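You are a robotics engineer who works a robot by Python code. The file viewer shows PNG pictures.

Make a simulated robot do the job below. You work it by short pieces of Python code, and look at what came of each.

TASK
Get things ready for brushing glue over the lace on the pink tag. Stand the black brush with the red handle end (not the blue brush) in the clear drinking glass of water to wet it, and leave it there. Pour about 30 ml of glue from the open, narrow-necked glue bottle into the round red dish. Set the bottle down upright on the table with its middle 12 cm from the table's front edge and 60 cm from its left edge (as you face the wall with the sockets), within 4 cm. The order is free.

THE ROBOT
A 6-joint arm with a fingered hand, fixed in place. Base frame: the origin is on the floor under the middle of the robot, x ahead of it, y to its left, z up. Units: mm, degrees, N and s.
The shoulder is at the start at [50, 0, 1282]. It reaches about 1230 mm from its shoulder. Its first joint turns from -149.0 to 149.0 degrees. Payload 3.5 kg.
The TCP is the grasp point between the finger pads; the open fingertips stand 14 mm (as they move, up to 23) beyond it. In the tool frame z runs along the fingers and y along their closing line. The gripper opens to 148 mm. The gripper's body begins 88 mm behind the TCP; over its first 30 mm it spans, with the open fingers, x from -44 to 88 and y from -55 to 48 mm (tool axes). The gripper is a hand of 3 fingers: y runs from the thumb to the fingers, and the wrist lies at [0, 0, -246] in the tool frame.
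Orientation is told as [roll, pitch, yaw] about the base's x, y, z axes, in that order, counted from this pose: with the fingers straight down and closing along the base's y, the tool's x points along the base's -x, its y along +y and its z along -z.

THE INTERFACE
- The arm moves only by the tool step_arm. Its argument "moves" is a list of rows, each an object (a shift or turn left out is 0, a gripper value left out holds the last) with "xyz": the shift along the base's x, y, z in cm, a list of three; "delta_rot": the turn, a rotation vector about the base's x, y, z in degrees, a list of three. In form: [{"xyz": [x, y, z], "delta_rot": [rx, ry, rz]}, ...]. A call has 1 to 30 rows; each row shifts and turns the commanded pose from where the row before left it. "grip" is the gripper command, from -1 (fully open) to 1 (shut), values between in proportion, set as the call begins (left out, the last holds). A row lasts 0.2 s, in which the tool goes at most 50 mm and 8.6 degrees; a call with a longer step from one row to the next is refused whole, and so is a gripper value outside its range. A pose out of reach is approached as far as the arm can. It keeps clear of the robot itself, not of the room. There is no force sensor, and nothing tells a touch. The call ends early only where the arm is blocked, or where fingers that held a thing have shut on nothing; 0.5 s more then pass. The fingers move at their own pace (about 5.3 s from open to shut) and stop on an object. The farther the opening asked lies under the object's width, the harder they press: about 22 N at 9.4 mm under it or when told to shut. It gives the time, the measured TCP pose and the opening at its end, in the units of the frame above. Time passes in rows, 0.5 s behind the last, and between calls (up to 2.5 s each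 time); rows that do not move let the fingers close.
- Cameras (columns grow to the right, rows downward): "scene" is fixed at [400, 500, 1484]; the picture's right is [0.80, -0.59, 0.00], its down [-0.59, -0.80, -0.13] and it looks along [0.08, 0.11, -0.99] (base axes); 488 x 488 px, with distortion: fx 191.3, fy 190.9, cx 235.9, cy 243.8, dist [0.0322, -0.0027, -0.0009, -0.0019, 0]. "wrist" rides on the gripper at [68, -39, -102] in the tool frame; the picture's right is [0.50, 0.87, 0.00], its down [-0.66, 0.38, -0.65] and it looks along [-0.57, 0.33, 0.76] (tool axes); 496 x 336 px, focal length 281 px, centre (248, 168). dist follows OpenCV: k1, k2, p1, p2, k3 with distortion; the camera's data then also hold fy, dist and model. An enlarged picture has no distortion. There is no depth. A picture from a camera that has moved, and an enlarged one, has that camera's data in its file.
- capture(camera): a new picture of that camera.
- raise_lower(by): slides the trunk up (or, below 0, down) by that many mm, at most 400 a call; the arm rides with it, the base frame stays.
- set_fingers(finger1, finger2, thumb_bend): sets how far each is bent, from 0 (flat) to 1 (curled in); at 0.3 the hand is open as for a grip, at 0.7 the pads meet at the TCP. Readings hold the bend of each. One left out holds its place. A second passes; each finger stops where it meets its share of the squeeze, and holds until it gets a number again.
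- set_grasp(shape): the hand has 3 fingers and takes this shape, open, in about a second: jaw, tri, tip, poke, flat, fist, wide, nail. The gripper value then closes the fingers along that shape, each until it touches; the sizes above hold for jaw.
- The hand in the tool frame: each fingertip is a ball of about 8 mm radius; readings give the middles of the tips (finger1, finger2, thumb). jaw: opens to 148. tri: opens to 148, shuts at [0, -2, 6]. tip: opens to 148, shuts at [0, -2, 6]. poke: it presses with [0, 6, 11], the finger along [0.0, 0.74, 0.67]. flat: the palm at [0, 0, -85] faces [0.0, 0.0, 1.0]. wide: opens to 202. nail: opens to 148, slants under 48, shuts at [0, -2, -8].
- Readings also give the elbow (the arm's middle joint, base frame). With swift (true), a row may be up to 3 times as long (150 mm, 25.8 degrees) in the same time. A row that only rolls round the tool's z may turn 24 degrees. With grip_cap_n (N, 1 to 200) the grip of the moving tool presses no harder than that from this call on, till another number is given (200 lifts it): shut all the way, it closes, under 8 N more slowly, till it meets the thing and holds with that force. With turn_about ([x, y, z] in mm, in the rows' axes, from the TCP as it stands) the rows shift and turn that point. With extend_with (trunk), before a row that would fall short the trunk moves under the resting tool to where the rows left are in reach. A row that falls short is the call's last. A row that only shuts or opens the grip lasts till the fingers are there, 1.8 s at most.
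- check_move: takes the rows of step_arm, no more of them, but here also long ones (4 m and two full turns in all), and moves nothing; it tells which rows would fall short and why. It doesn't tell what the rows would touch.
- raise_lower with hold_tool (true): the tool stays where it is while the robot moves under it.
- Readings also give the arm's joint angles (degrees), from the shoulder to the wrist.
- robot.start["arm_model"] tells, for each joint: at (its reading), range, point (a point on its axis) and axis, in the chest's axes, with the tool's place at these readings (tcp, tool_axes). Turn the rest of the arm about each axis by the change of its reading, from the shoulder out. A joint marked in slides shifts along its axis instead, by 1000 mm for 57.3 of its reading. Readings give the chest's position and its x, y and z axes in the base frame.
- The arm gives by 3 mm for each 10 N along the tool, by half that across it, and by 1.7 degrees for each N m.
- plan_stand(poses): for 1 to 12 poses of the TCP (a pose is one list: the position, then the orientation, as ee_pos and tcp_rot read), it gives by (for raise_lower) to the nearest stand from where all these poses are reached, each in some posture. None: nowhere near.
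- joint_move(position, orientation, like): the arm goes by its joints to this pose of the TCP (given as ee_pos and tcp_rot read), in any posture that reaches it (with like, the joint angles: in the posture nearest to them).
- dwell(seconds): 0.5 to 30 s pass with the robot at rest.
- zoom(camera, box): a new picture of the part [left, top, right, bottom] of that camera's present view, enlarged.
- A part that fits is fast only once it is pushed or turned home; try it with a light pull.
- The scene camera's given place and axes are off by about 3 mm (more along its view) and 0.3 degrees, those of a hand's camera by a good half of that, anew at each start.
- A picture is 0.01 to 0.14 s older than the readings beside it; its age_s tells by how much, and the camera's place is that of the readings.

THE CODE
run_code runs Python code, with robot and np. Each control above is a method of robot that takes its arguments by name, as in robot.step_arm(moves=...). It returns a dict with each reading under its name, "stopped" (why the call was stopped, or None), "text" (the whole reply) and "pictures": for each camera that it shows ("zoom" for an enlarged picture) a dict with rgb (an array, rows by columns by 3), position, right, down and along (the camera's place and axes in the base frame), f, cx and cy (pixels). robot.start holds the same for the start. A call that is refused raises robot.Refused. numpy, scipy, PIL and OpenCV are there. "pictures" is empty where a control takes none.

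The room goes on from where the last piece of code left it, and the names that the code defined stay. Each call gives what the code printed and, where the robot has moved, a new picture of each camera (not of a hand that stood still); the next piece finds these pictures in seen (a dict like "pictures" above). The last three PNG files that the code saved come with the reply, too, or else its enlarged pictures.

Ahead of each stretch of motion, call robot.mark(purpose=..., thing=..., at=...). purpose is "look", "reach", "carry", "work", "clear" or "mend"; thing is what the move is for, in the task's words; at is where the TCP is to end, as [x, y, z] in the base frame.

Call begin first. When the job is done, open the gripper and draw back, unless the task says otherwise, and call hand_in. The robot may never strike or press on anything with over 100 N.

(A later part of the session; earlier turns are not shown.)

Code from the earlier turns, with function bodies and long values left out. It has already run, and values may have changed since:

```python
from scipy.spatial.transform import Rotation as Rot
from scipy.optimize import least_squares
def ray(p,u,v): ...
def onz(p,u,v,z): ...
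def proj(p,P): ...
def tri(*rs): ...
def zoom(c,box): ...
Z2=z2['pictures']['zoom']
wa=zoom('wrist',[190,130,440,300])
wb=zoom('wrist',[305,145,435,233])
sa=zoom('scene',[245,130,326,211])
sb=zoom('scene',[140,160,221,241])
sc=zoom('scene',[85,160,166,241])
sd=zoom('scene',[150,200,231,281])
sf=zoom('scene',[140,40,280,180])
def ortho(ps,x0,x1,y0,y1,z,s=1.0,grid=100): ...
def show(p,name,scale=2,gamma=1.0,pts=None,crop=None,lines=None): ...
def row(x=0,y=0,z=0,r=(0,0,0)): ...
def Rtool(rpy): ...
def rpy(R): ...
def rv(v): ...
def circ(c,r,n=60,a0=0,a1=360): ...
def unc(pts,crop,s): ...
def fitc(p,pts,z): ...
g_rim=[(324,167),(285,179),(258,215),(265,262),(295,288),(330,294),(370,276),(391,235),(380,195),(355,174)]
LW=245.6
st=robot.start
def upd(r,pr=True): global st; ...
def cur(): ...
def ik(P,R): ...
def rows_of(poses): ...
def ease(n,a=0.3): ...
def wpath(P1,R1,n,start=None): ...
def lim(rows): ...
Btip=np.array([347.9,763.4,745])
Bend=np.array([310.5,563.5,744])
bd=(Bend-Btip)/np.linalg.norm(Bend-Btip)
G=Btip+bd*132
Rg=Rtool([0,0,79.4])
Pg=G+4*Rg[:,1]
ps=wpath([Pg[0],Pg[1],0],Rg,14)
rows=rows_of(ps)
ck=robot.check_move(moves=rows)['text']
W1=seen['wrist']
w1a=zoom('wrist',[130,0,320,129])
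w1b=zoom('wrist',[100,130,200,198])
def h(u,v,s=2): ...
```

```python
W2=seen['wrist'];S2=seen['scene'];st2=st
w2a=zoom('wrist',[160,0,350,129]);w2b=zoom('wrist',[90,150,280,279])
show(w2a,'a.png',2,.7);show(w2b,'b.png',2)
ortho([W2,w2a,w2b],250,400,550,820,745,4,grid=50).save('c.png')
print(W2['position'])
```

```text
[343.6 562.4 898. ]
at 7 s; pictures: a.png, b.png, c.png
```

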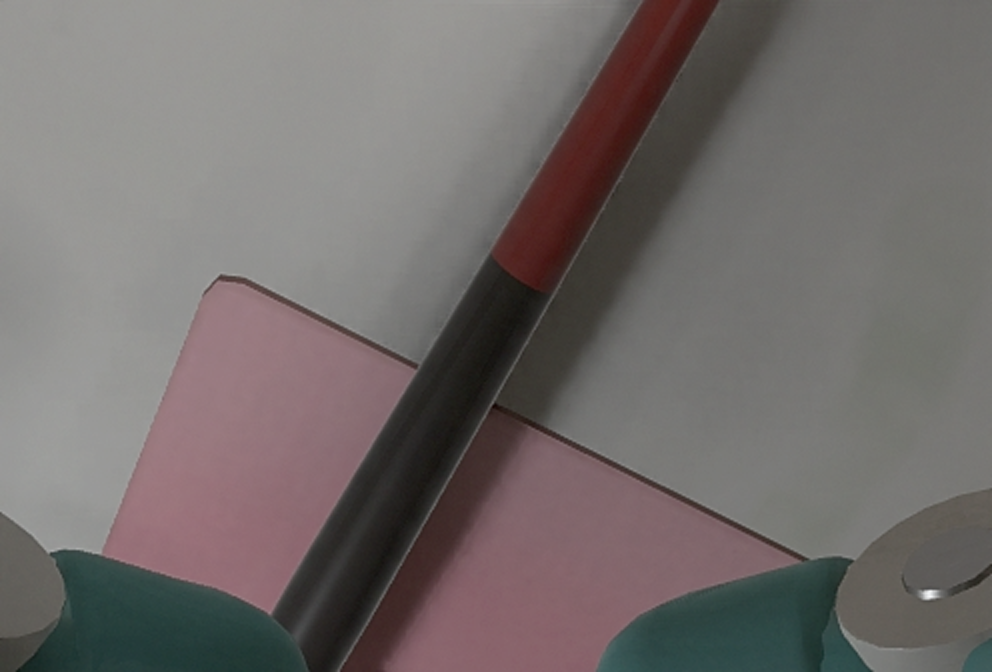

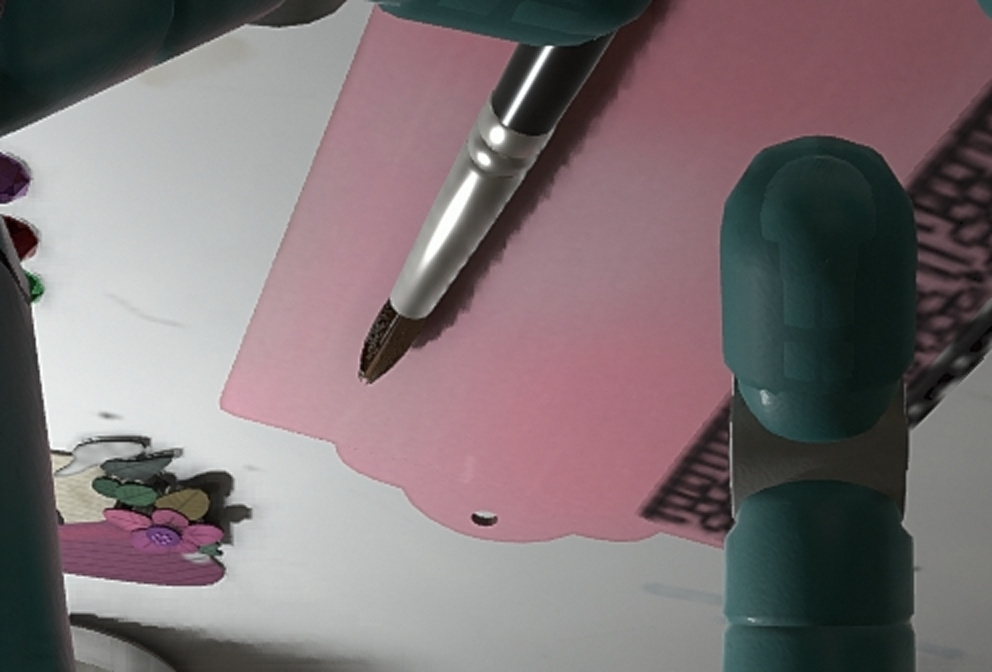

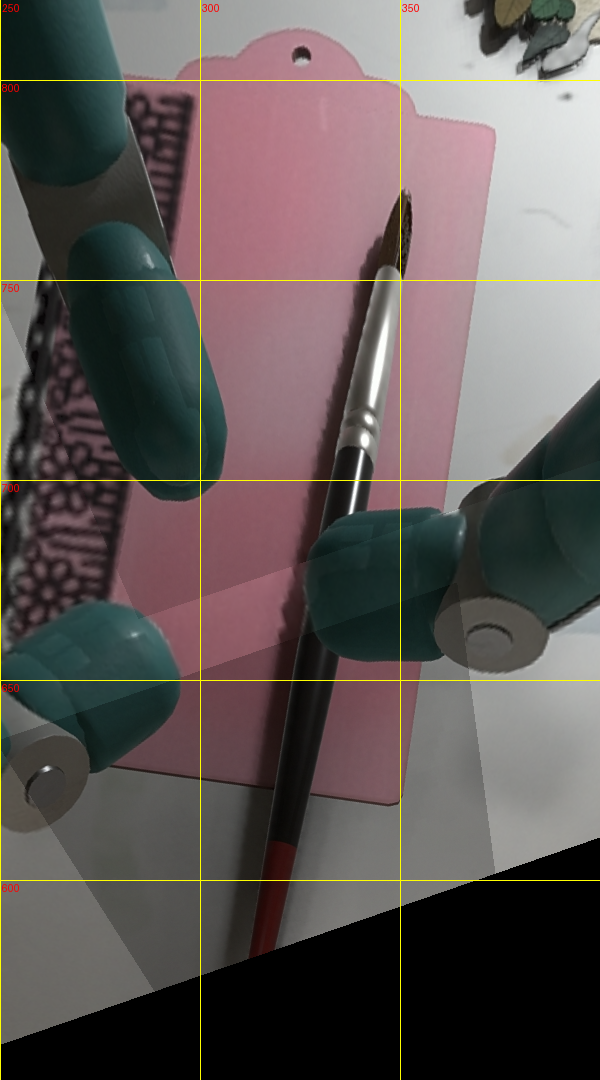

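```python
for n,a,b,c in [('corner',(220,406),(271,499),(223,95)),('hole',(484,519),(412,598),(149,115)),('tip',(366,382),(361,464),(213,139)),('lace',(639,515),(504,598),(127,150)),('fer',(405,311),(390,406),(226,165)),('fer2',(521,122),(459,263),(252,225)),('notch',(335,443),(332,531),(196,106))]:
    print(n,tri(ray(w2b,*h(*a)),ray(w1a,*h(*b))),tri(ray(w2b,*h(*a)),ray(sd,*c)))
for z in (746,748,750,752,754):
    a=onz(w2a,*h(212,272),z);b=onz(w2b,*h(220,406),z);a2=onz(sd,338,313,z);b2=onz(sd,223,95,z)
    print(z,a,a2,np.linalg.norm(a-b),np.linalg.norm(a2-b2))
```

```text
corner (array([372.32, 773.92, 753.89]), [0.46, 0.46]) (array([371.57, 781.79, 748.93]), [1.34, 1.34])
hole (array([326.87, 791.44, 754.34]), [0.57, 0.57]) (array([324.69, 799.67, 749.24]), [0.99, 0.99])
tip (array([350.7 , 752.29, 759.71]), [0.3, 0.3]) (array([349.66, 759.45, 754.7 ]), [1.01, 1.01])
lace (array([301.24, 783.02, 753.42]), [0.33, 0.33]) (array([299.45, 788.68, 749.66]), [0.36, 0.36])
fer (array([347.31, 733.35, 760.3 ]), [0.04, 0.04]) (array([346.56, 740.25, 754.91]), [0.88, 0.88])
fer2 (array([339.32, 691.29, 761.17]), [0.43, 0.43]) (array([337.68, 698.32, 753.87]), [0.97, 0.97])
notch (array([353.89, 778.02, 753.91]), [0.53, 0.53]) (array([352.77, 786.59, 748.39]), [0.98, 0.98])
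746 [350.15 618.7  746.  ] [347.79 620.65 746.  ] 168.48577012972157 164.1391855680963
748 [350.07 617.96 748.  ] [347.93 620.32 748.  ] 166.26885210169885 163.69436392699035
750 [349.98 617.22 750.  ] [348.07 619.99 750.  ] 164.05193407367622 163.24954228588442
752 [349.9  616.48 752.  ] [348.22 619.67 752.  ] 161.83501604565365 162.80472064477848
754 [349.81 615.74 754.  ] [348.36 619.34 754.  ] 159.61809801763093 162.3598990036724
at 7 s; pictures: none, as the robot has not moved
```

```python
P,R,Wr=cur()
tips=[P+R@np.array(t) for t in st['fingertips']]
def ballsil(p,C,r,n=40):
    d=C-p['position'];D=np.linalg.norm(d);d/=D;a=np.cross(d,[0,1,0.3]);a/=np.linalg.norm(a);b=np.cross(d,a)
    rr=r*D/np.sqrt(D*D-r*r)
    return [C+rr*(a*np.cos(t)+b*np.sin(t)) for t in np.linspace(0,2*np.pi,n)]
w2c=zoom('wrist',[150,90,350,226])
show(w2c,'a.png',2,.6,pts=sum([ballsil(w2c,t,8) for t in tips],[]))
si=zoom('scene',[200,150,281,231]);show(si,'b.png',2)
show(W1,'c.png',6,1,crop=(0,0,170,115))
```

```text
at 7 s; pictures: a.png, b.png, c.png
```

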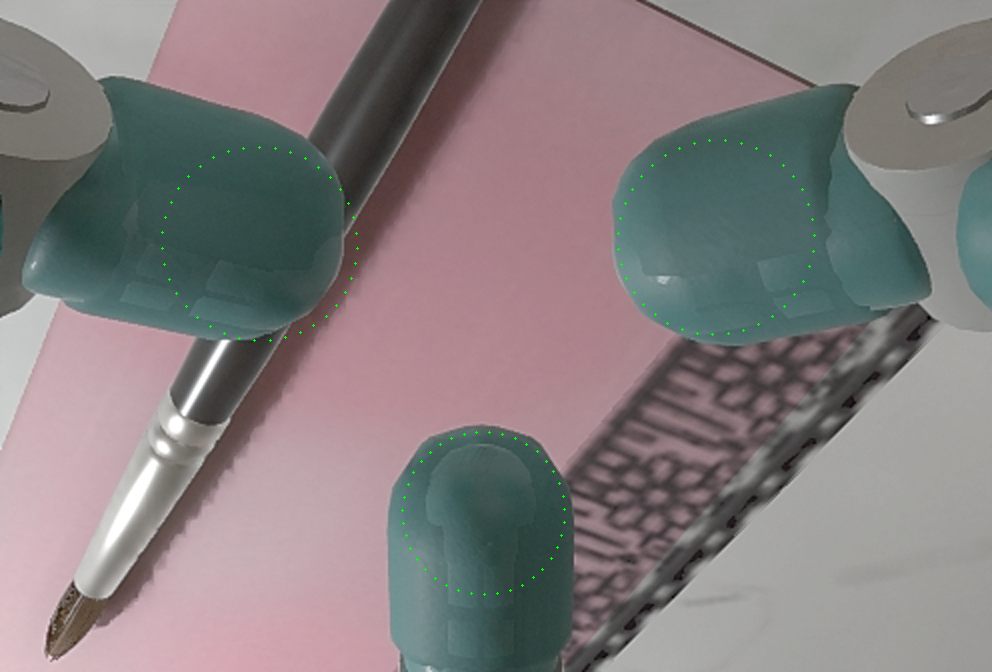

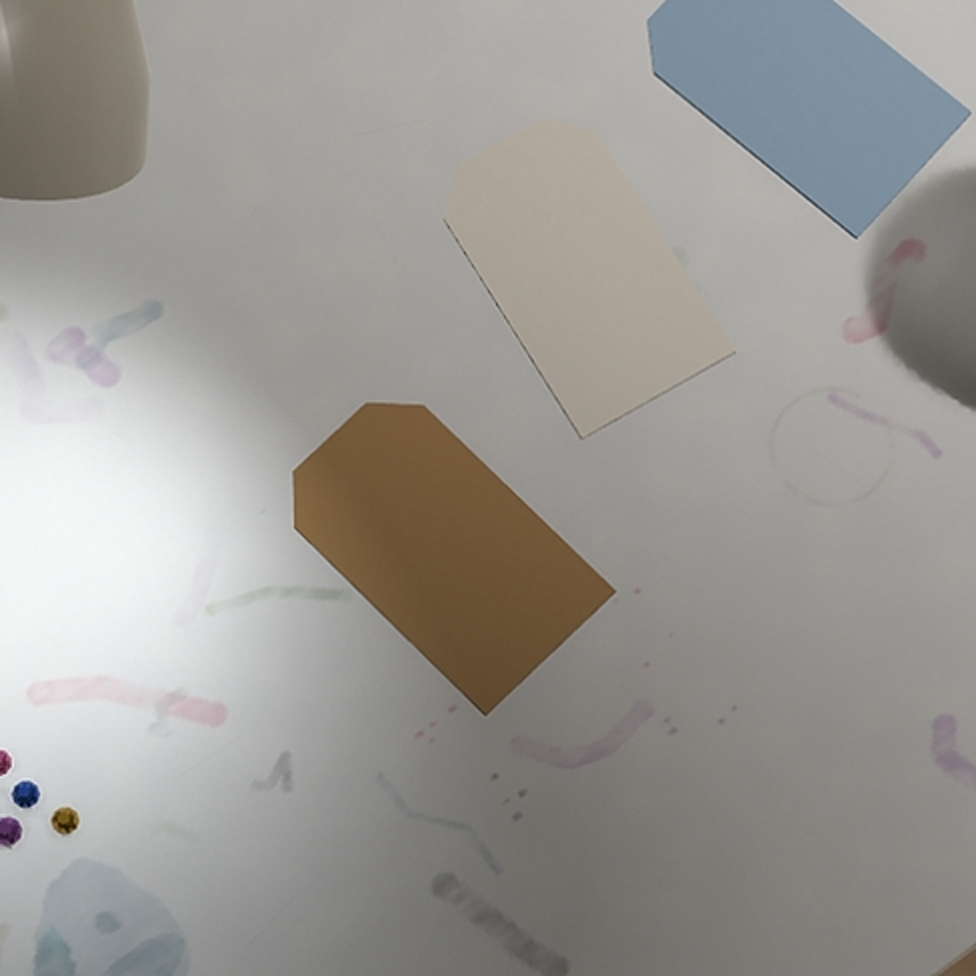

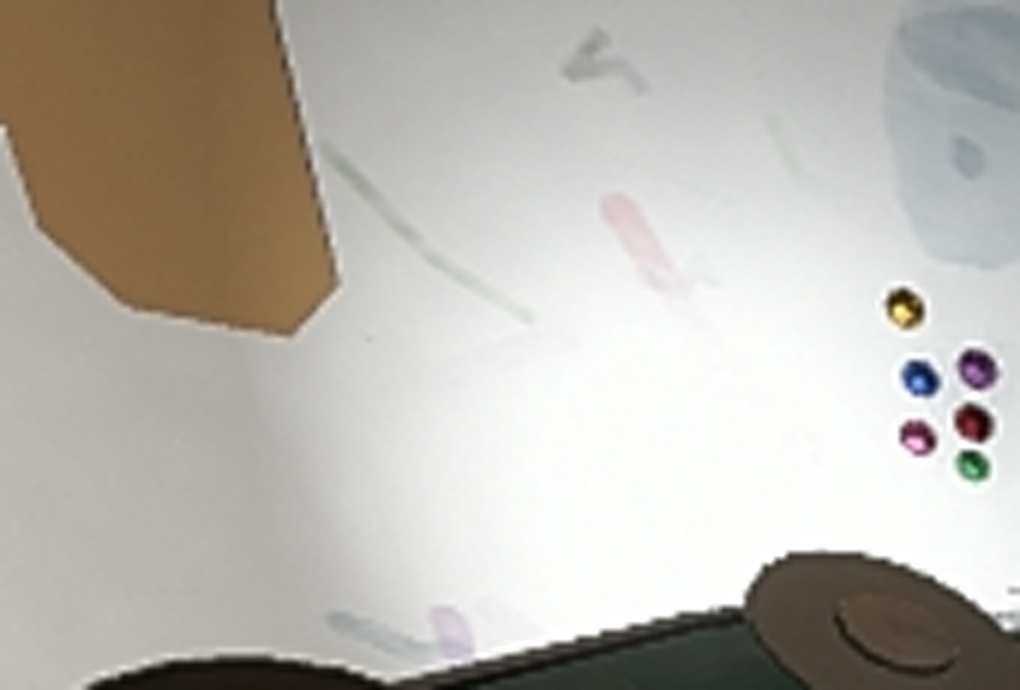

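```python
# observations: (height over table, [(pic,group,u,v)...]) ; group 's' or wrist view index
OB=[(0.6,[(sa,'s',159,237),(wb,0,306.5,123)]),(0.6,[(sa,'s',114,93),(wb,0,381,238)]),(0.6,[(sa,'s',97.5,295),(wb,0,391,37)]),
(0.6,[(sa,'s',55,154),(wb,0,457,163)]),
(0,[(Z2,'s',464.5,243),(wa,0,29,214)]),(None,[(Z2,'s',270,132),(wa,0,277,244.5)]),
(0.6,[(si,'s',*h(294,527)),(W1,1,*h(339,284,6))]),(0.6,[(si,'s',*h(293,472)),(W1,1,*h(292,338,6))]),(0.6,[(si,'s',*h(366,403)),(W1,1,*h(127,308,6))]),(0.6,[(si,'s',*h(424,405)),(W1,1,*h(37,226,6))]),
(0.6,[(sd,'s',223,95),(w1a,1,*h(271,499)),(w2b,2,*h(220,406))]),(0.6,[(sd,'s',149,115),(w1a,1,*h(412,598)),(w2b,2,*h(484,519))]),
(0.6,[(sd,'s',196,106),(w1a,1,*h(332,531)),(w2b,2,*h(335,443))]),(0.6,[(sd,'s',338,313),(w2a,2,*h(212,272))]),
(None,[(sd,'s',213,139),(w1a,1,*h(361,464)),(w2b,2,*h(366,382))]),
(1.5,[(sd,'s',331.5,110),(w1a,1,*h(110,268))]),(1.5,[(sd,'s',279,90),(w1a,1,*h(169,404))]),(1.5,[(sd,'s',303,116),(w1a,1,*h(173,320))])]
def adj(p,d):
    B=np.stack([p['right'],p['down'],p['along']],1);q=dict(p);q['position']=p['position']+B@d[:3];B2=B@rv(d[3:6])
    q['right'],q['down'],q['along']=B2.T;return q
def ba(OB,nv,sp=1.7):
    X0=[tri(*[ray(p,u,v) for p,g,u,v in o])[0] for hh,o in OB]
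    x0=np.r_[750,np.zeros(12+6*nv),np.ravel(X0)]
    def f(x):
        ds=x[1:7];dw=x[7:13];dv=x[13:13+6*nv].reshape(nv,6);X=x[13+6*nv:].reshape(-1,3)
        r=[ds/[2,2,4,.2,.2,.2],dw/[sp,sp,sp*1.5,.15,.15,.15],(dv/[.6,.6,.6,.12,.12,.12]).ravel()]
        for (hh,o),Xi in zip(OB,X):
            if hh is not None: r.append([(Xi[2]-x[0]-hh)/.4])
            for p,g,u,v in o:
                q=adj(p,ds if g=='s' else dw+dv[g]);r.append((proj(q,Xi)[0]-[u,v])/0.8)
        return np.concatenate(r)
    s=least_squares(f,x0,loss='soft_l1',f_scale=2);C=np.linalg.inv(s.jac.T@s.jac)
    print('ZT',s.x[0],'+-',np.sqrt(C[0,0]),'scene',s.x[1:7],'wrist',s.x[7:13],'cost',s.cost);print(s.x[13:13+6*nv].reshape(nv,6))
    return s.x
x=ba(OB,3,1.7);x=ba(OB,3,0.8)
print(x[31:].reshape(-1,3))
```

```text
ZT 752.4564398389377 +- 2.815034870085034 scene [ 0.81  0.84  2.47 -0.11  0.06  0.14] wrist [ 0.57  0.94  0.26 -0.11  0.04 -0.05] cost 6.47093629051159
[[ 0.04  0.11 -0.04 -0.03  0.01 -0.03]
 [-0.02  0.17  0.07 -0.06  0.04 -0.04]
 [ 0.04 -0.16 -0.01  0.03 -0.03  0.03]]
ZT 752.3324632874326 +- 1.8551174245742965 scene [ 0.92  0.91  3.06 -0.12  0.09  0.15] wrist [ 0.22  0.32  0.22 -0.13  0.03 -0.04] cost 6.742278855124451
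[[ 0.03  0.15 -0.   -0.04  0.   -0.02]
 [ 0.01  0.14  0.06 -0.05  0.04 -0.03]
 [ 0.09 -0.12 -0.01  0.02 -0.03  0.03]]
[[ 751.48  731.03  752.98]
 [ 790.92  831.32  753.13]
 [ 694.2   722.97  752.88]
 [ 732.68  819.17  752.75]
 [1099.24  518.45  752.29]
 [ 979.48  787.93  772.39]
 [ 540.11  761.97  752.93]
 [ 551.01  777.61  752.94]
 [ 584.61  782.51  752.94]
 [ 599.77  770.29  752.95]
 [ 371.62  776.44  752.89]
 [ 325.68  794.28  753.07]
 [ 353.06  780.72  752.82]
 [ 349.35  616.55  752.97]
 [ 349.96  754.5   758.72]
 [ 422.08  726.09  753.81]
 [ 402.69  757.28  753.83]
 [ 405.02  733.99  753.83]]
at 7 s; pictures: none, as the robot has not moved
```

```python
ZT=752.2;DS=x[1:7].copy();DW=x[7:13].copy()
A=lambda p: adj(p,DS);AW=lambda p: adj(p,DW)
def fplane(p,P,R,az,off,u,v):
    o,d=ray(p,u,v);o=R.T@(o-P);d=R.T@d
    e=np.array([np.cos(np.radians(az)),np.sin(np.radians(az)),0]);n=np.cross(e,[0,0,1.]);n*=np.sign(n@o)
    X=o+d*(off-n@o)/(n@d);return np.array([X@e,X[2]])
P,R,_=cur()
print('f1 pip',fplane(W2,P,R,30,10,447,134),'dip',fplane(W2,P,R,30,9,343,110),'pip edge',fplane(W2,P,R,30,10,491,134),'prox',fplane(W2,P,R,30,10,478,330))
print('th pip',fplane(W2,P,R,-90,10,47,136),'dip',fplane(W2,P,R,-90,9,147,108))
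print('g rim',[(z,fitc(A(sa),g_rim,z)) for z in (840,845,850)])
print('g base',fitc(A(sa),[(226,300),(232,322),(250,342),(280,351),(310,341),(328,322)],ZT+1))
g_rim_w=[(82,262),(95,232),(140,202),(210,188),(255,200),(275,232),(258,272),(210,302),(150,311),(100,295)]
print('g rim wrist',[(z,fitc(AW(wb),g_rim_w,z)) for z in (840,845,850)])
zb=ZT+5.3
for a,b in [((641,0),(702,30)),((492,256),(553,291)),((417,368),(485,420)),((275,610),(348,655))]:
    pa=onz(AW(w2a),*h(*a),zb);pb=onz(AW(w2a),*h(*b),zb);m=(pa+pb)/2;print(m,abs((pa-pb)@R[:,1]),np.linalg.norm(m[:2]-[350,754.5]),R.T@(m-P))
print('end',onz(A(sd),342.5,420,zb))
```

```text
f1 pip [ 61.18 -47.39] dip [ 43.01 -17.85] pip edge [ 67.63 -52.22] prox [ 45.63 -87.88]
th pip [ 61.05 -47.95] dip [ 44.76 -17.88]
g rim [(840, (array([790.35, 648.95,  39.75]), np.float64(1.22))), (845, (array([787.31, 647.78,  39.44]), np.float64(1.21))), (850, (array([784.27, 646.61,  39.13]), np.float64(1.2)))]
g base (array([788.07, 648.59,  35.  ]), np.float64(0.62))
g rim wrist [(840, (array([790.47, 651.17,  39.81]), np.float64(0.65))), (845, (array([786.77, 645.78,  39.14]), np.float64(0.64))), (850, (array([783.07, 640.39,  38.47]), np.float64(0.63)))]
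[317.34 581.72 757.5 ] 5.741836081597736 175.83760079591033 [53.21 -9.66 36.76]
[321.65 605.72 757.5 ] 6.633613156703232 151.46065349468512 [28.83 -9.39 36.8 ]
[324.18 618.93 757.5 ] 8.462520823599958 138.00296761495173 [15.38 -9.4  36.82]
[329.96 649.86 757.5 ] 9.595220121358574 106.54178973247043 [-16.09  -9.29  36.88]
end [312.89 559.7  757.5 ]
at 7 s; pictures: none, as the robot has not moved
```

```python
P,R,_=cur()
Pg=P+R@np.array([20,-5.6,0])
robot.mark(purpose='reach',thing='black brush with the red handle end',at=[float(Pg[0]),float(Pg[1]),753.5])
upd(robot.step_arm(moves=rows_of(wpath(Pg,R,3)),grip=0.68))
upd(robot.raise_lower(by=-35))
W3=robot.capture(camera='wrist')['pictures']['wrist']
w3a=zoom('wrist',[130,60,370,223]);show(w3a,'a.png',2,.6)
w3b=zoom('wrist',[80,180,270,309]);show(w3b,'b.png',2,1)
```

```text
{'stopped': None, 'time_s': 8.2, 'ee_pos': [320.2, 613.6, 796.6], 'tcp_rot': [0.3, -0.1, 79.2], 'finger_gap': 24.1, 'bend': [0.69, 0.7, 0.57], 'fingertips': [[17.0, 9.6, -8.7], [-16.8, 10.2, -9.6], [-0.2, -19.8, -9.0]], 'joint angles': [-66.2, 0.0, 6.5, 6.8, 0.2, -90.0, -103.0], 'chest position': [-0.4, 0.9, 1043.1]}
{'stopped': None, 'time_s': 9.2, 'ee_pos': [319.9, 614.6, 761.4], 'tcp_rot': [0.2, -0.1, 79.2], 'finger_gap': 24.1, 'bend': [0.69, 0.7, 0.57], 'fingertips': [[17.0, 9.6, -8.7], [-16.8, 10.2, -9.6], [-0.2, -19.8, -9.0]], 'joint angles': [-66.2, 0.0, 6.5, 6.8, 0.1, -90.0, -102.9], 'chest position': [0.3, -0.8, 1006.3]}
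at 9 s; pictures: scene, wrist, a.png, b.png
```

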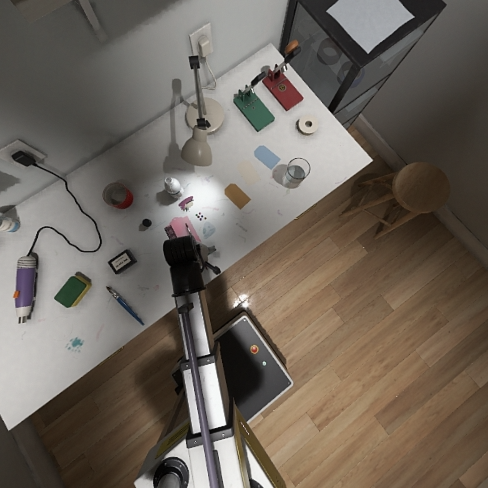

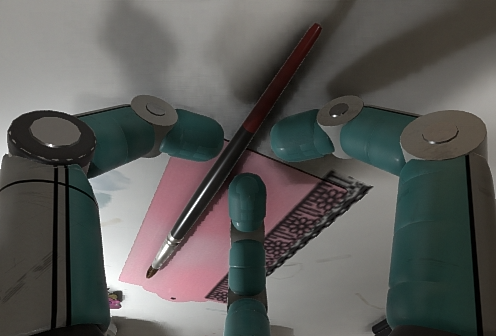

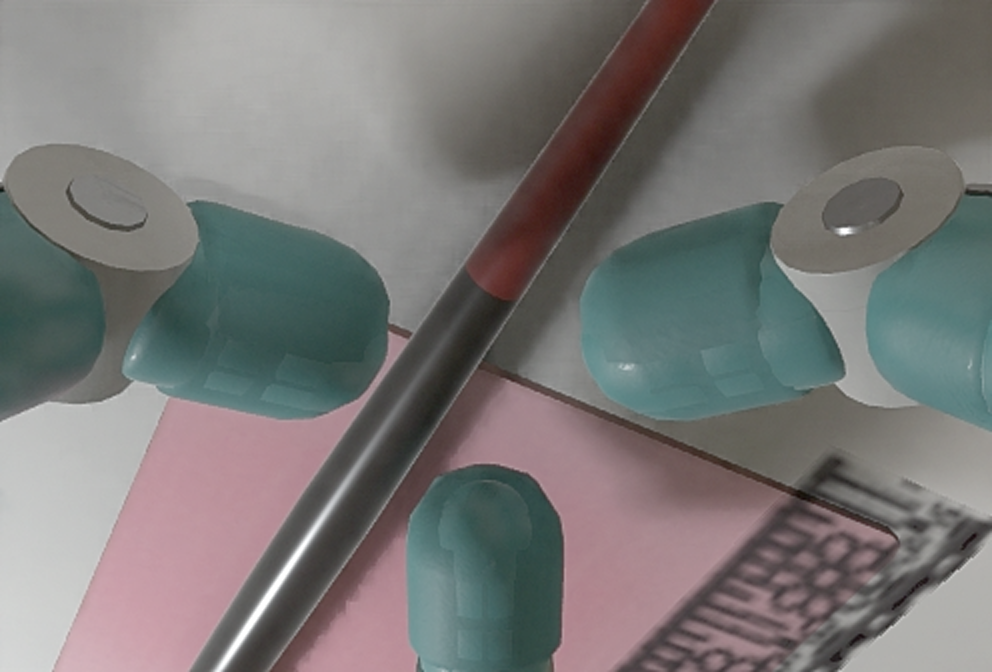

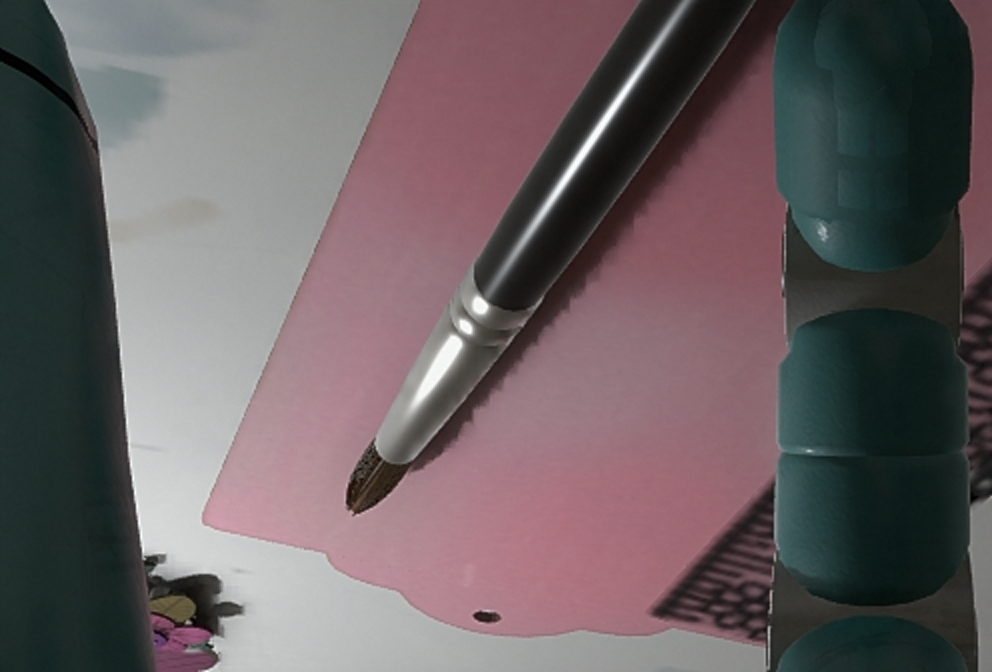

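```python
OB2=[(a,list(b)) for a,b in OB]
OB2[10][1].append((w3b,3,*h(200,523)));OB2[11][1].append((w3b,3,*h(486,616)));OB2[12][1].append((w3b,3,*h(326,553)));OB2[14][1].append((w3b,3,*h(353,514)))
x2=ba(OB2,4,0.8)
P,R,_=cur()
for zb in (756,757.5,759):
  for a,b in [((467,265),(519,300)),((645,0),(695,30)),((195,662),(258,690))]:
    pa=onz(AW(w3a),*h(*a),zb);pb=onz(AW(w3a),*h(*b),zb);m=(pa+pb)/2;print(zb,m,R.T@(m-P))
```

```text
ZT 753.4692139041588 +- 1.587093891002008 scene [ 0.89  0.99  3.72 -0.13  0.09  0.16] wrist [ 0.25  0.25  0.01 -0.12  0.05 -0.03] cost 8.549178066251212
[[ 0.08  0.15 -0.03 -0.04  0.02 -0.03]
 [-0.02  0.15  0.03 -0.05  0.03 -0.04]
 [ 0.03  0.12 -0.24 -0.02 -0.05  0.01]
 [ 0.06 -0.29  0.24  0.04  0.03  0.04]]
756 [321.63 607.55 756.  ] [ 6.61 -3.04  5.38]
756 [315.87 574.29 756.  ] [40.36 -3.61  5.32]
756 [336.07 686.16 756.  ] [-73.31  -2.49   5.52]
757.5 [321.96 606.64 757.5 ] [ 7.44 -3.53  3.87]
757.5 [316.28 573.84 757.5 ] [40.73 -4.1   3.81]
757.5 [336.2  684.15 757.5 ] [-71.36  -2.99   4.01]
759 [322.29 605.72 759.  ] [ 8.28 -4.02  2.37]
759 [316.69 573.38 759.  ] [41.1  -4.58  2.31]
759 [336.33 682.14 759.  ] [-69.41  -3.49   2.51]
at 9 s; pictures: none, as the robot has not moved
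```

```python
ZT=753.0
upd(robot.raise_lower(by=-8))
upd(robot.step_arm(moves=[row()],grip=1,grip_cap_n=5))
w4a=zoom('wrist',[130,60,370,223]);show(w4a,'a.png',2,.6)
print(st['text'])
```

```text
{'stopped': None, 'time_s': 9.8, 'ee_pos': [320.0, 612.7, 753.2], 'tcp_rot': [0.3, -0.1, 79.2], 'finger_gap': 24.1, 'bend': [0.69, 0.7, 0.57], 'fingertips': [[17.0, 9.6, -8.7], [-16.8, 10.2, -9.6], [-0.2, -19.8, -9.0]], 'joint angles': [-66.2, 0.0, 6.5, 6.8, 0.2, -90.0, -102.9], 'chest position': [0.1, 0.0, 998.5]}
{'stopped': None, 'time_s': 11.5, 'ee_pos': [319.7, 614.9, 752.6], 'tcp_rot': [0.3, -0.1, 79.2], 'finger_gap': 4.3, 'bend': [0.74, 0.74, 0.6], 'fingertips': [[6.7, 5.5, -8.8], [-5.9, 5.0, -7.2], [0.2, -13.9, -7.5]], 'joint angles': [-66.2, 0.0, 6.5, 6.8, 0.2, -90.0, -102.9], 'chest position': [0.1, -0.1, 998.9]}
time_s: 11.5
ee_pos: [319.7, 614.9, 752.6]
tcp_rot: [0.3, -0.1, 79.2]
finger_gap: 4.3
shape: nail
bend: [0.74, 0.74, 0.6]
fingertips: [[6.7, 5.5, -8.8], [-5.9, 5.0, -7.2], [0.2, -13.9, -7.5]]
joint angles: [-66.2, 0.0, 6.5, 6.8, 0.2, -90.0, -102.9]
elbow: [279.8, 522.7, 1001.1]
joints allow a turn about the tool's z of: [270.0, -70.0]
trunk travel left (down, up): [-514.0, 456.0]
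chest position: [0.1, -0.1, 998.9]
chest axes: [[1.0, 0.0, 0.0], [0.0, 1.0, -0.0002], [0.0, 0.0002, 1.0]]
at 12 s; pictures: scene, wrist, a.png
```

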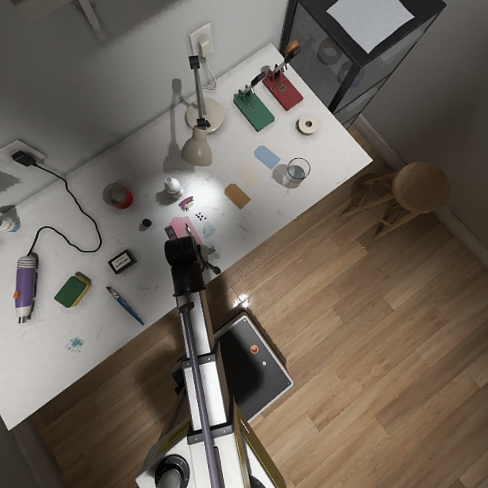

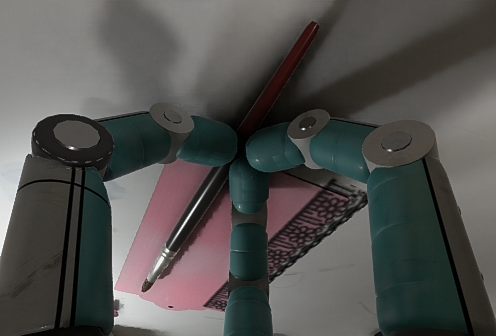

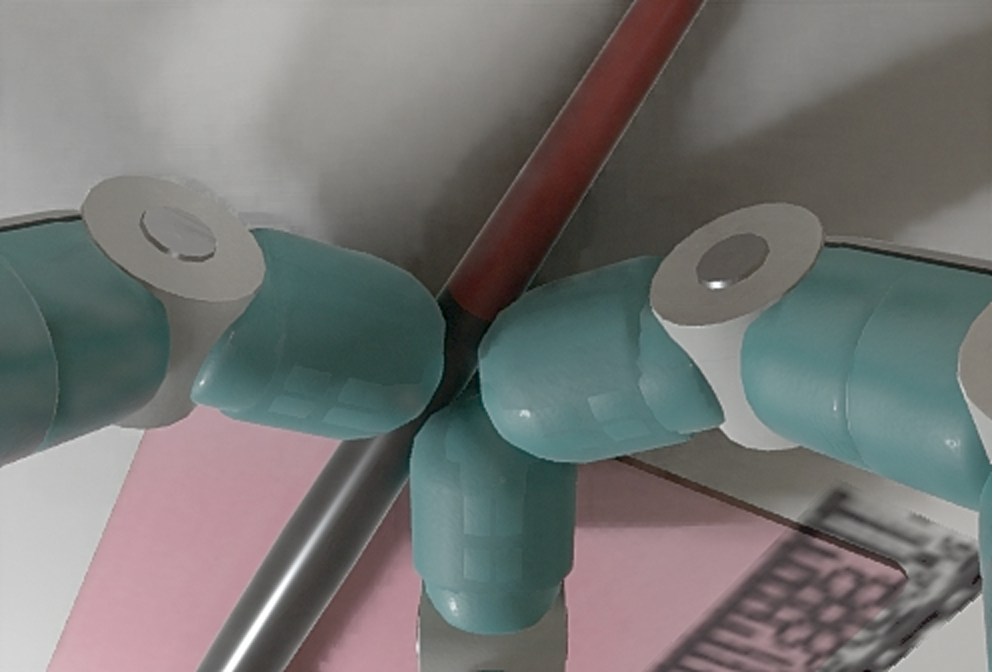

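```python
W4=seen['wrist'];P,R,_=cur()
def toolray(p,u,v):
    P,R,_=cur();o,d=ray(AW(p),u,v);return R.T@(o-P),R.T@d
def ony(p,u,v,y):
    o,d=toolray(p,u,v);return o+d*(y-o[1])/d[1]
for uv in [(470,300),(660,12),(230,672)]:
    print([ony(w4a,*h(*uv),y) for y in (-3.5,-4.3,-5)])
w4b=zoom('wrist',[80,190,270,319]);show(w4b,'b.png',2,1)
w4c=zoom('wrist',[200,120,290,181]);show(w4c,'c.png',2,.5)
```

```text
[array([ 0.88, -3.5 ,  9.97]), array([ 2.37, -4.3 ,  7.43]), array([ 3.67, -5.  ,  5.2 ])]
[array([38.85, -3.5 , 11.25]), array([39.48, -4.3 ,  8.68]), array([40.04, -5.  ,  6.43])]
[array([-71.4 ,  -3.5 ,   5.26]), array([-68.28,  -4.3 ,   2.83]), array([-65.56,  -5.  ,   0.7 ])]
at 12 s; pictures: b.png, c.png
```

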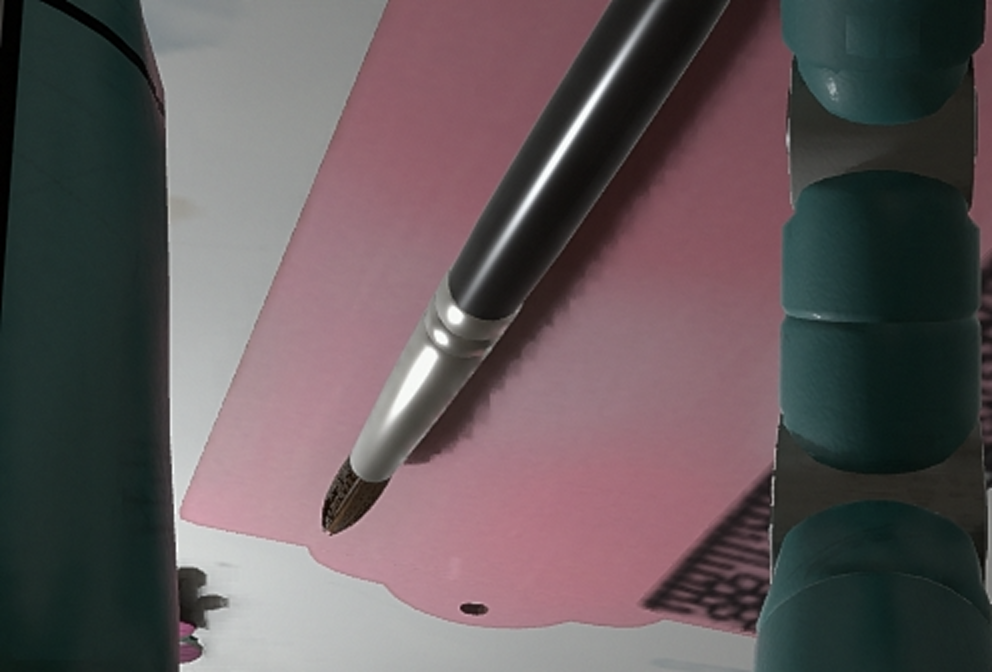

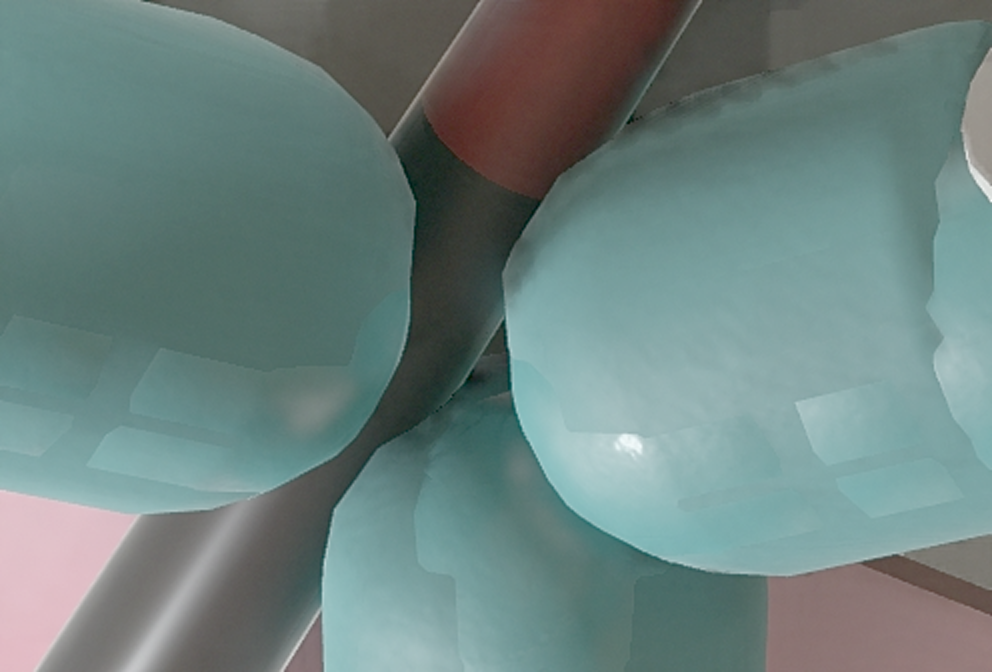

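```python
w4d=zoom('wrist',[220,10,400,132]);show(w4d,'a.png',2,.5)
show(W3,'b.png',6,.5,crop=(220,10,380,132))
def brushfit(obs):
    # obs: (s along brush from tip, origin, dir)
    def f(x):
        d=np.array([1,x[3],x[4]]);d/=np.linalg.norm(d)
        return np.concatenate([np.cross(x[:3]+(s-143)*d-o,dd) for s,o,dd in obs])
    s=least_squares(f,[0,-4,-4,0,0]);d=np.array([1,s.x[3],s.x[4]]);d/=np.linalg.norm(d)
    return s.x[:3],d,np.abs(s.fun).max()
T0=onz(AW(w2b),*h(366,382),758.5)
for n,p,uv in [('f0',w2b,(405,307)),('f1',w2b,(523,115)),('red',w2a,(522,273))]: print(n,np.linalg.norm(onz(AW(p),*h(*uv),758.5)-T0))
T0=onz(AW(w3b),*h(353,514),758.5)
for n,p,uv in [('f0',w3b,h(393,449)),('f1',w3b,h(508,283)),('red',w3a,h(493,282)),('end',W3,(317,25))]: print(n,np.linalg.norm(onz(AW(p),*uv,758.5)-T0))
```

```text
f0 19.60130930487488
f1 62.849053483509195
red 152.36936434834948
f0 20.43772529208337
f1 64.35750370182869
red 154.55361316656848
end 202.59486247362898
at 12 s; pictures: a.png, b.png
```

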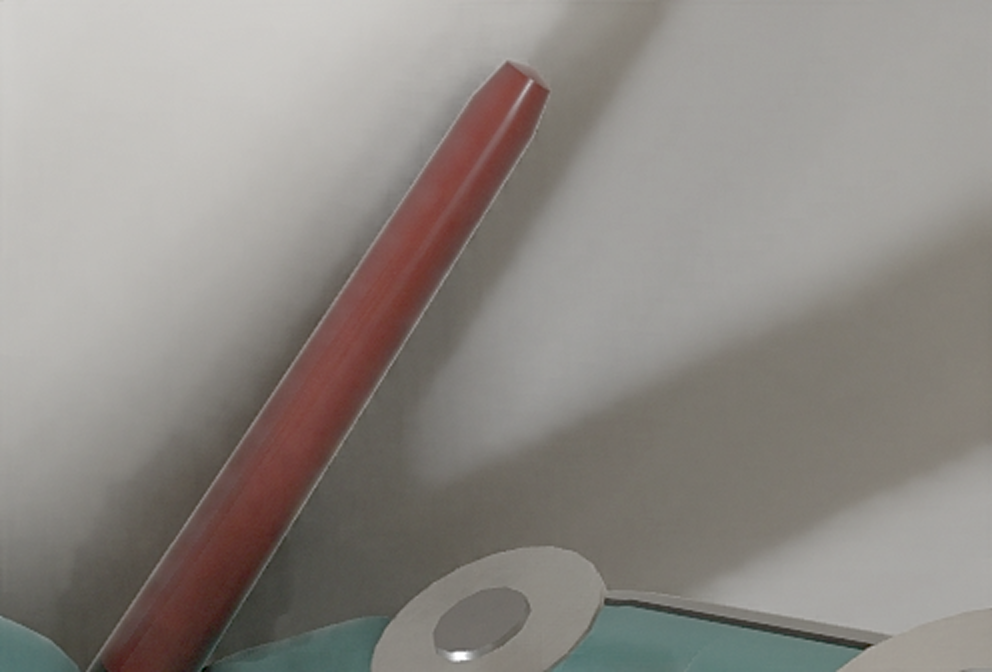

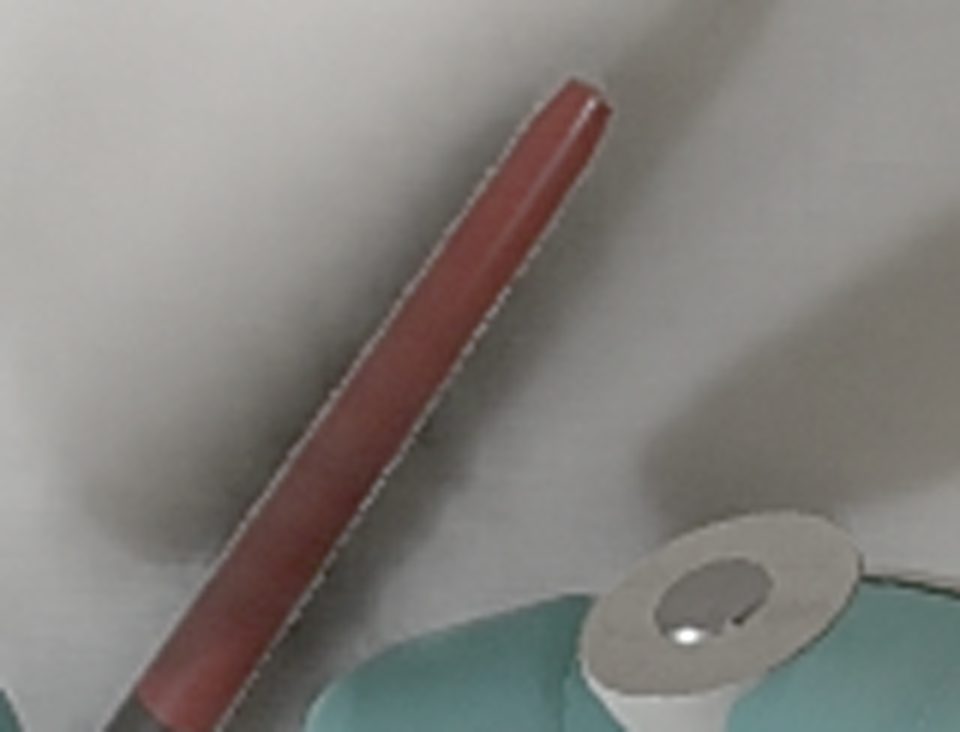

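```python
print(brushfit([(0,*toolray(w4b,*h(329,535))),(19.8,*toolray(w4b,*h(371,466))),(63,*toolray(w4b,*h(486,288))),(152,*toolray(w4c,*h(508,140))),(199.3,*toolray(w4d,*h(529,74)))]))
robot.mark(purpose='carry',thing='black brush with the red handle end',at=[835.,640.,880.])
upd(robot.raise_lower(by=25))
w5a=zoom('wrist',[130,60,370,223]);show(w5a,'a.png',2,.6)
```

```text
(array([ 0.73, -7.02, -4.34]), array([ 1.  , -0.01,  0.03]), np.float64(0.12344473812085255))
{'stopped': None, 'time_s': 12.5, 'ee_pos': [319.9, 614.7, 778.0], 'tcp_rot': [0.3, -0.1, 79.2], 'finger_gap': 4.8, 'bend': [0.74, 0.74, 0.6], 'fingertips': [[6.7, 5.5, -8.8], [-6.1, 5.1, -8.1], [0.2, -13.9, -7.5]], 'joint angles': [-66.2, 0.0, 6.5, 6.8, 0.2, -90.0, -102.9], 'chest position': [0.8, 0.3, 1024.3]}
at 12 s; pictures: scene, wrist, a.png
```

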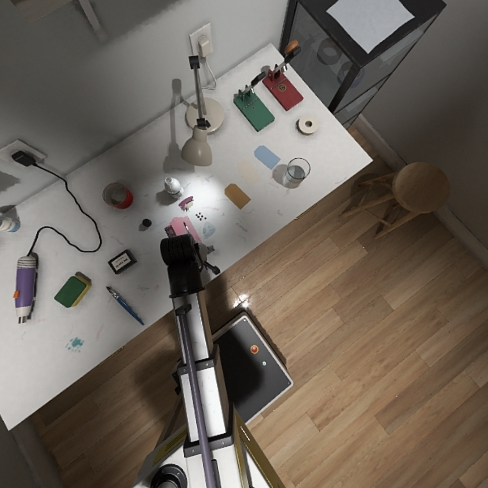

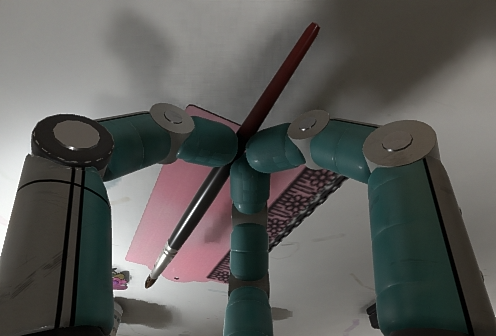

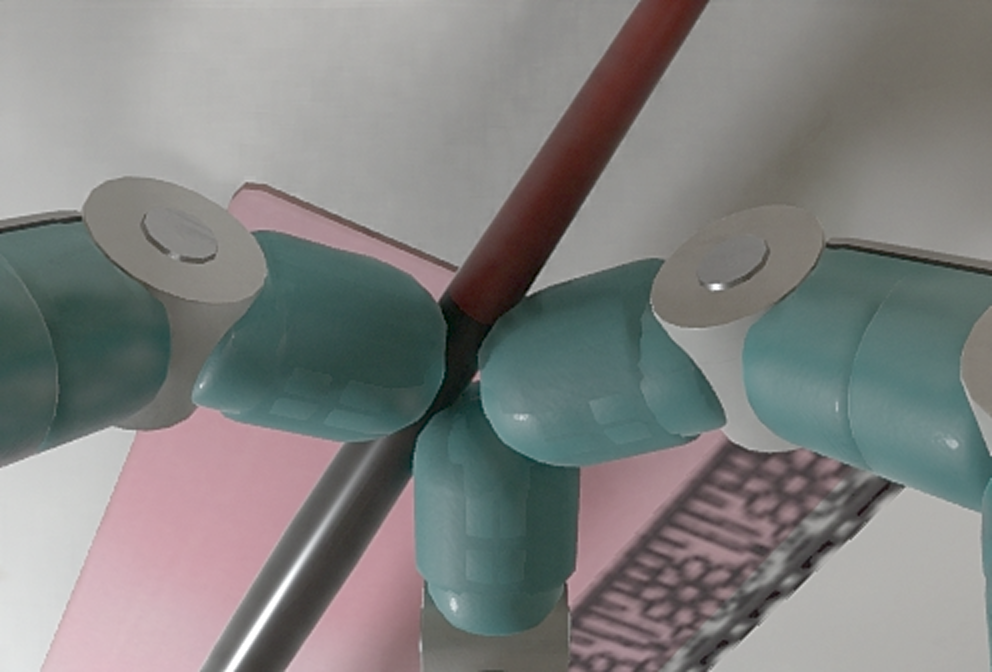

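```python
W5=seen['wrist'];P,R,_=cur()
DS=x2[1:7].copy();DW=x2[7:13].copy()
w5b=zoom('wrist',[120,210,306,336]);show(w5b,'a.png',2,.8)
w5d=zoom('wrist',[220,10,400,132]);show(w5d,'b.png',2,.5)
o,d=toolray(W5,146.5,287);tipT=o+d*(-142-o[0])/d[0];tipW=P+R@tipT;print(tipT,tipW)
shd=onz(AW(W5),292,313,ZT);dl=(tipW-shd)/np.linalg.norm(tipW-shd);print(shd,dl)
print(tri((shd,dl),ray(A(sf),195,400)))
show(sf,'c.png',2,.8)
```

```text
[-142.     -2.54   -4.3 ] [349.02 753.7  782.53]
[193.95 827.92 753.  ] [ 0.89 -0.43  0.17]
(array([483.62, 778.72, 856.06]), [96.94, 96.94])
at 12 s; pictures: a.png, b.png, c.png
```

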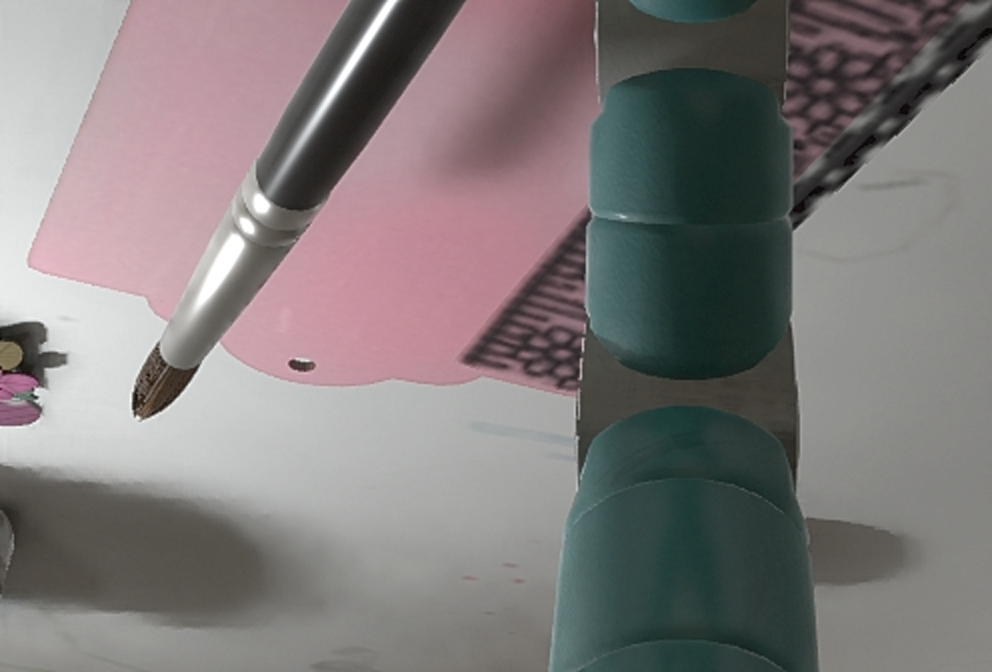

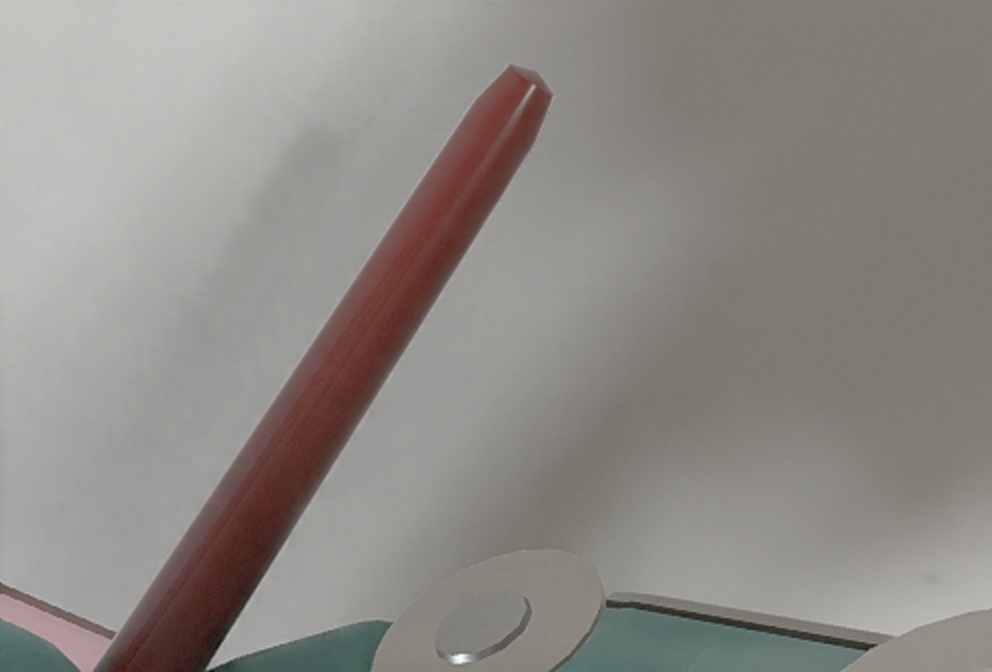

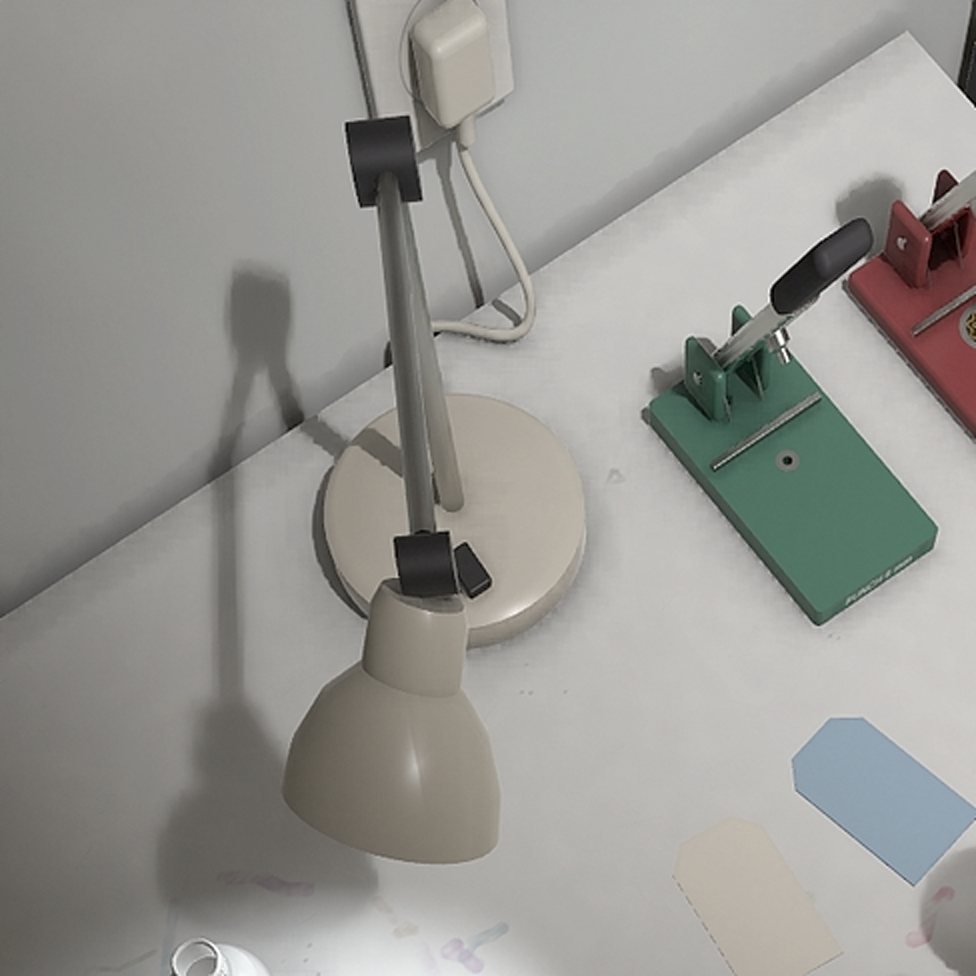

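```python
shd=onz(AW(w5b),*h(440,200),ZT);dl=(tipW-shd)/np.linalg.norm(tipW-shd);print(shd,dl)
print('bulb',tri((shd,dl),ray(A(sf),195,400)))
# room light shadow of head joint / elbow
sj=onz(A(sf),*h(232,730),ZT);print('joint shadow',sj)
print('dish rim shadow',fitc(A(sc),[(174,137),(195,121),(225,115),(255,122),(275,145),(283,175)],ZT))
print('glass shadow',fitc(A(sa),[(250,207),(215,201),(180,215),(162,250),(168,285),(195,312)],ZT))
for z in (900,950,1000,1050,1100): print(z,'joint',onz(A(sf),*h(424,562),z),'front rim',onz(A(sf),*h(440,863),z),'left',onz(A(sf),*h(283,790),z),'right',onz(A(sf),*h(499,830),z))
BF=brushfit([(0,*toolray(w5b,*h(139,420))),(19.8,*toolray(w5b,*h(181,353))),(63,*toolray(w5b,*h(293,178))),(152,*toolray(w5a,*h(476,305))),(199.3,*toolray(w5d,*h(532,79)))]);print(BF)
```

```text
[315.1  736.33 753.  ] [0.7  0.36 0.61]
bulb (array([509.55, 840.57, 926.23]), [4.56, 4.56])
joint shadow [ 491.52 1043.65  753.  ]
dish rim shadow (array([ 229.06, 1015.49,   41.19]), np.float64(0.8))
glass shadow (array([776.24, 692.47,  41.71]), np.float64(0.5))
900 joint [594.12 950.36 900.  ] front rim [512.53 822.46 900.  ] left [475.16 894.84 900.  ] right [543.63 819.47 900.  ]
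950 joint [577.43 911.47 950.  ] front rim [502.86 794.59 950.  ] left [468.72 860.74 950.  ] right [531.29 791.85 950.  ]
1000 joint [ 560.74  872.57 1000.  ] front rim [ 493.2   766.72 1000.  ] left [ 462.28  826.63 1000.  ] right [ 518.95  764.24 1000.  ]
1050 joint [ 544.04  833.68 1050.  ] front rim [ 483.54  738.85 1050.  ] left [ 455.84  792.52 1050.  ] right [ 506.61  736.63 1050.  ]
1100 joint [ 527.35  794.79 1100.  ] front rim [ 473.88  710.98 1100.  ] left [ 449.4   758.41 1100.  ] right [ 494.26  709.02 1100.  ]
(array([ 1.43, -6.21, -5.23]), array([ 1.  , -0.02,  0.  ]), np.float64(0.2560540320412201))
at 12 s; pictures: none, as the robot has not moved
```

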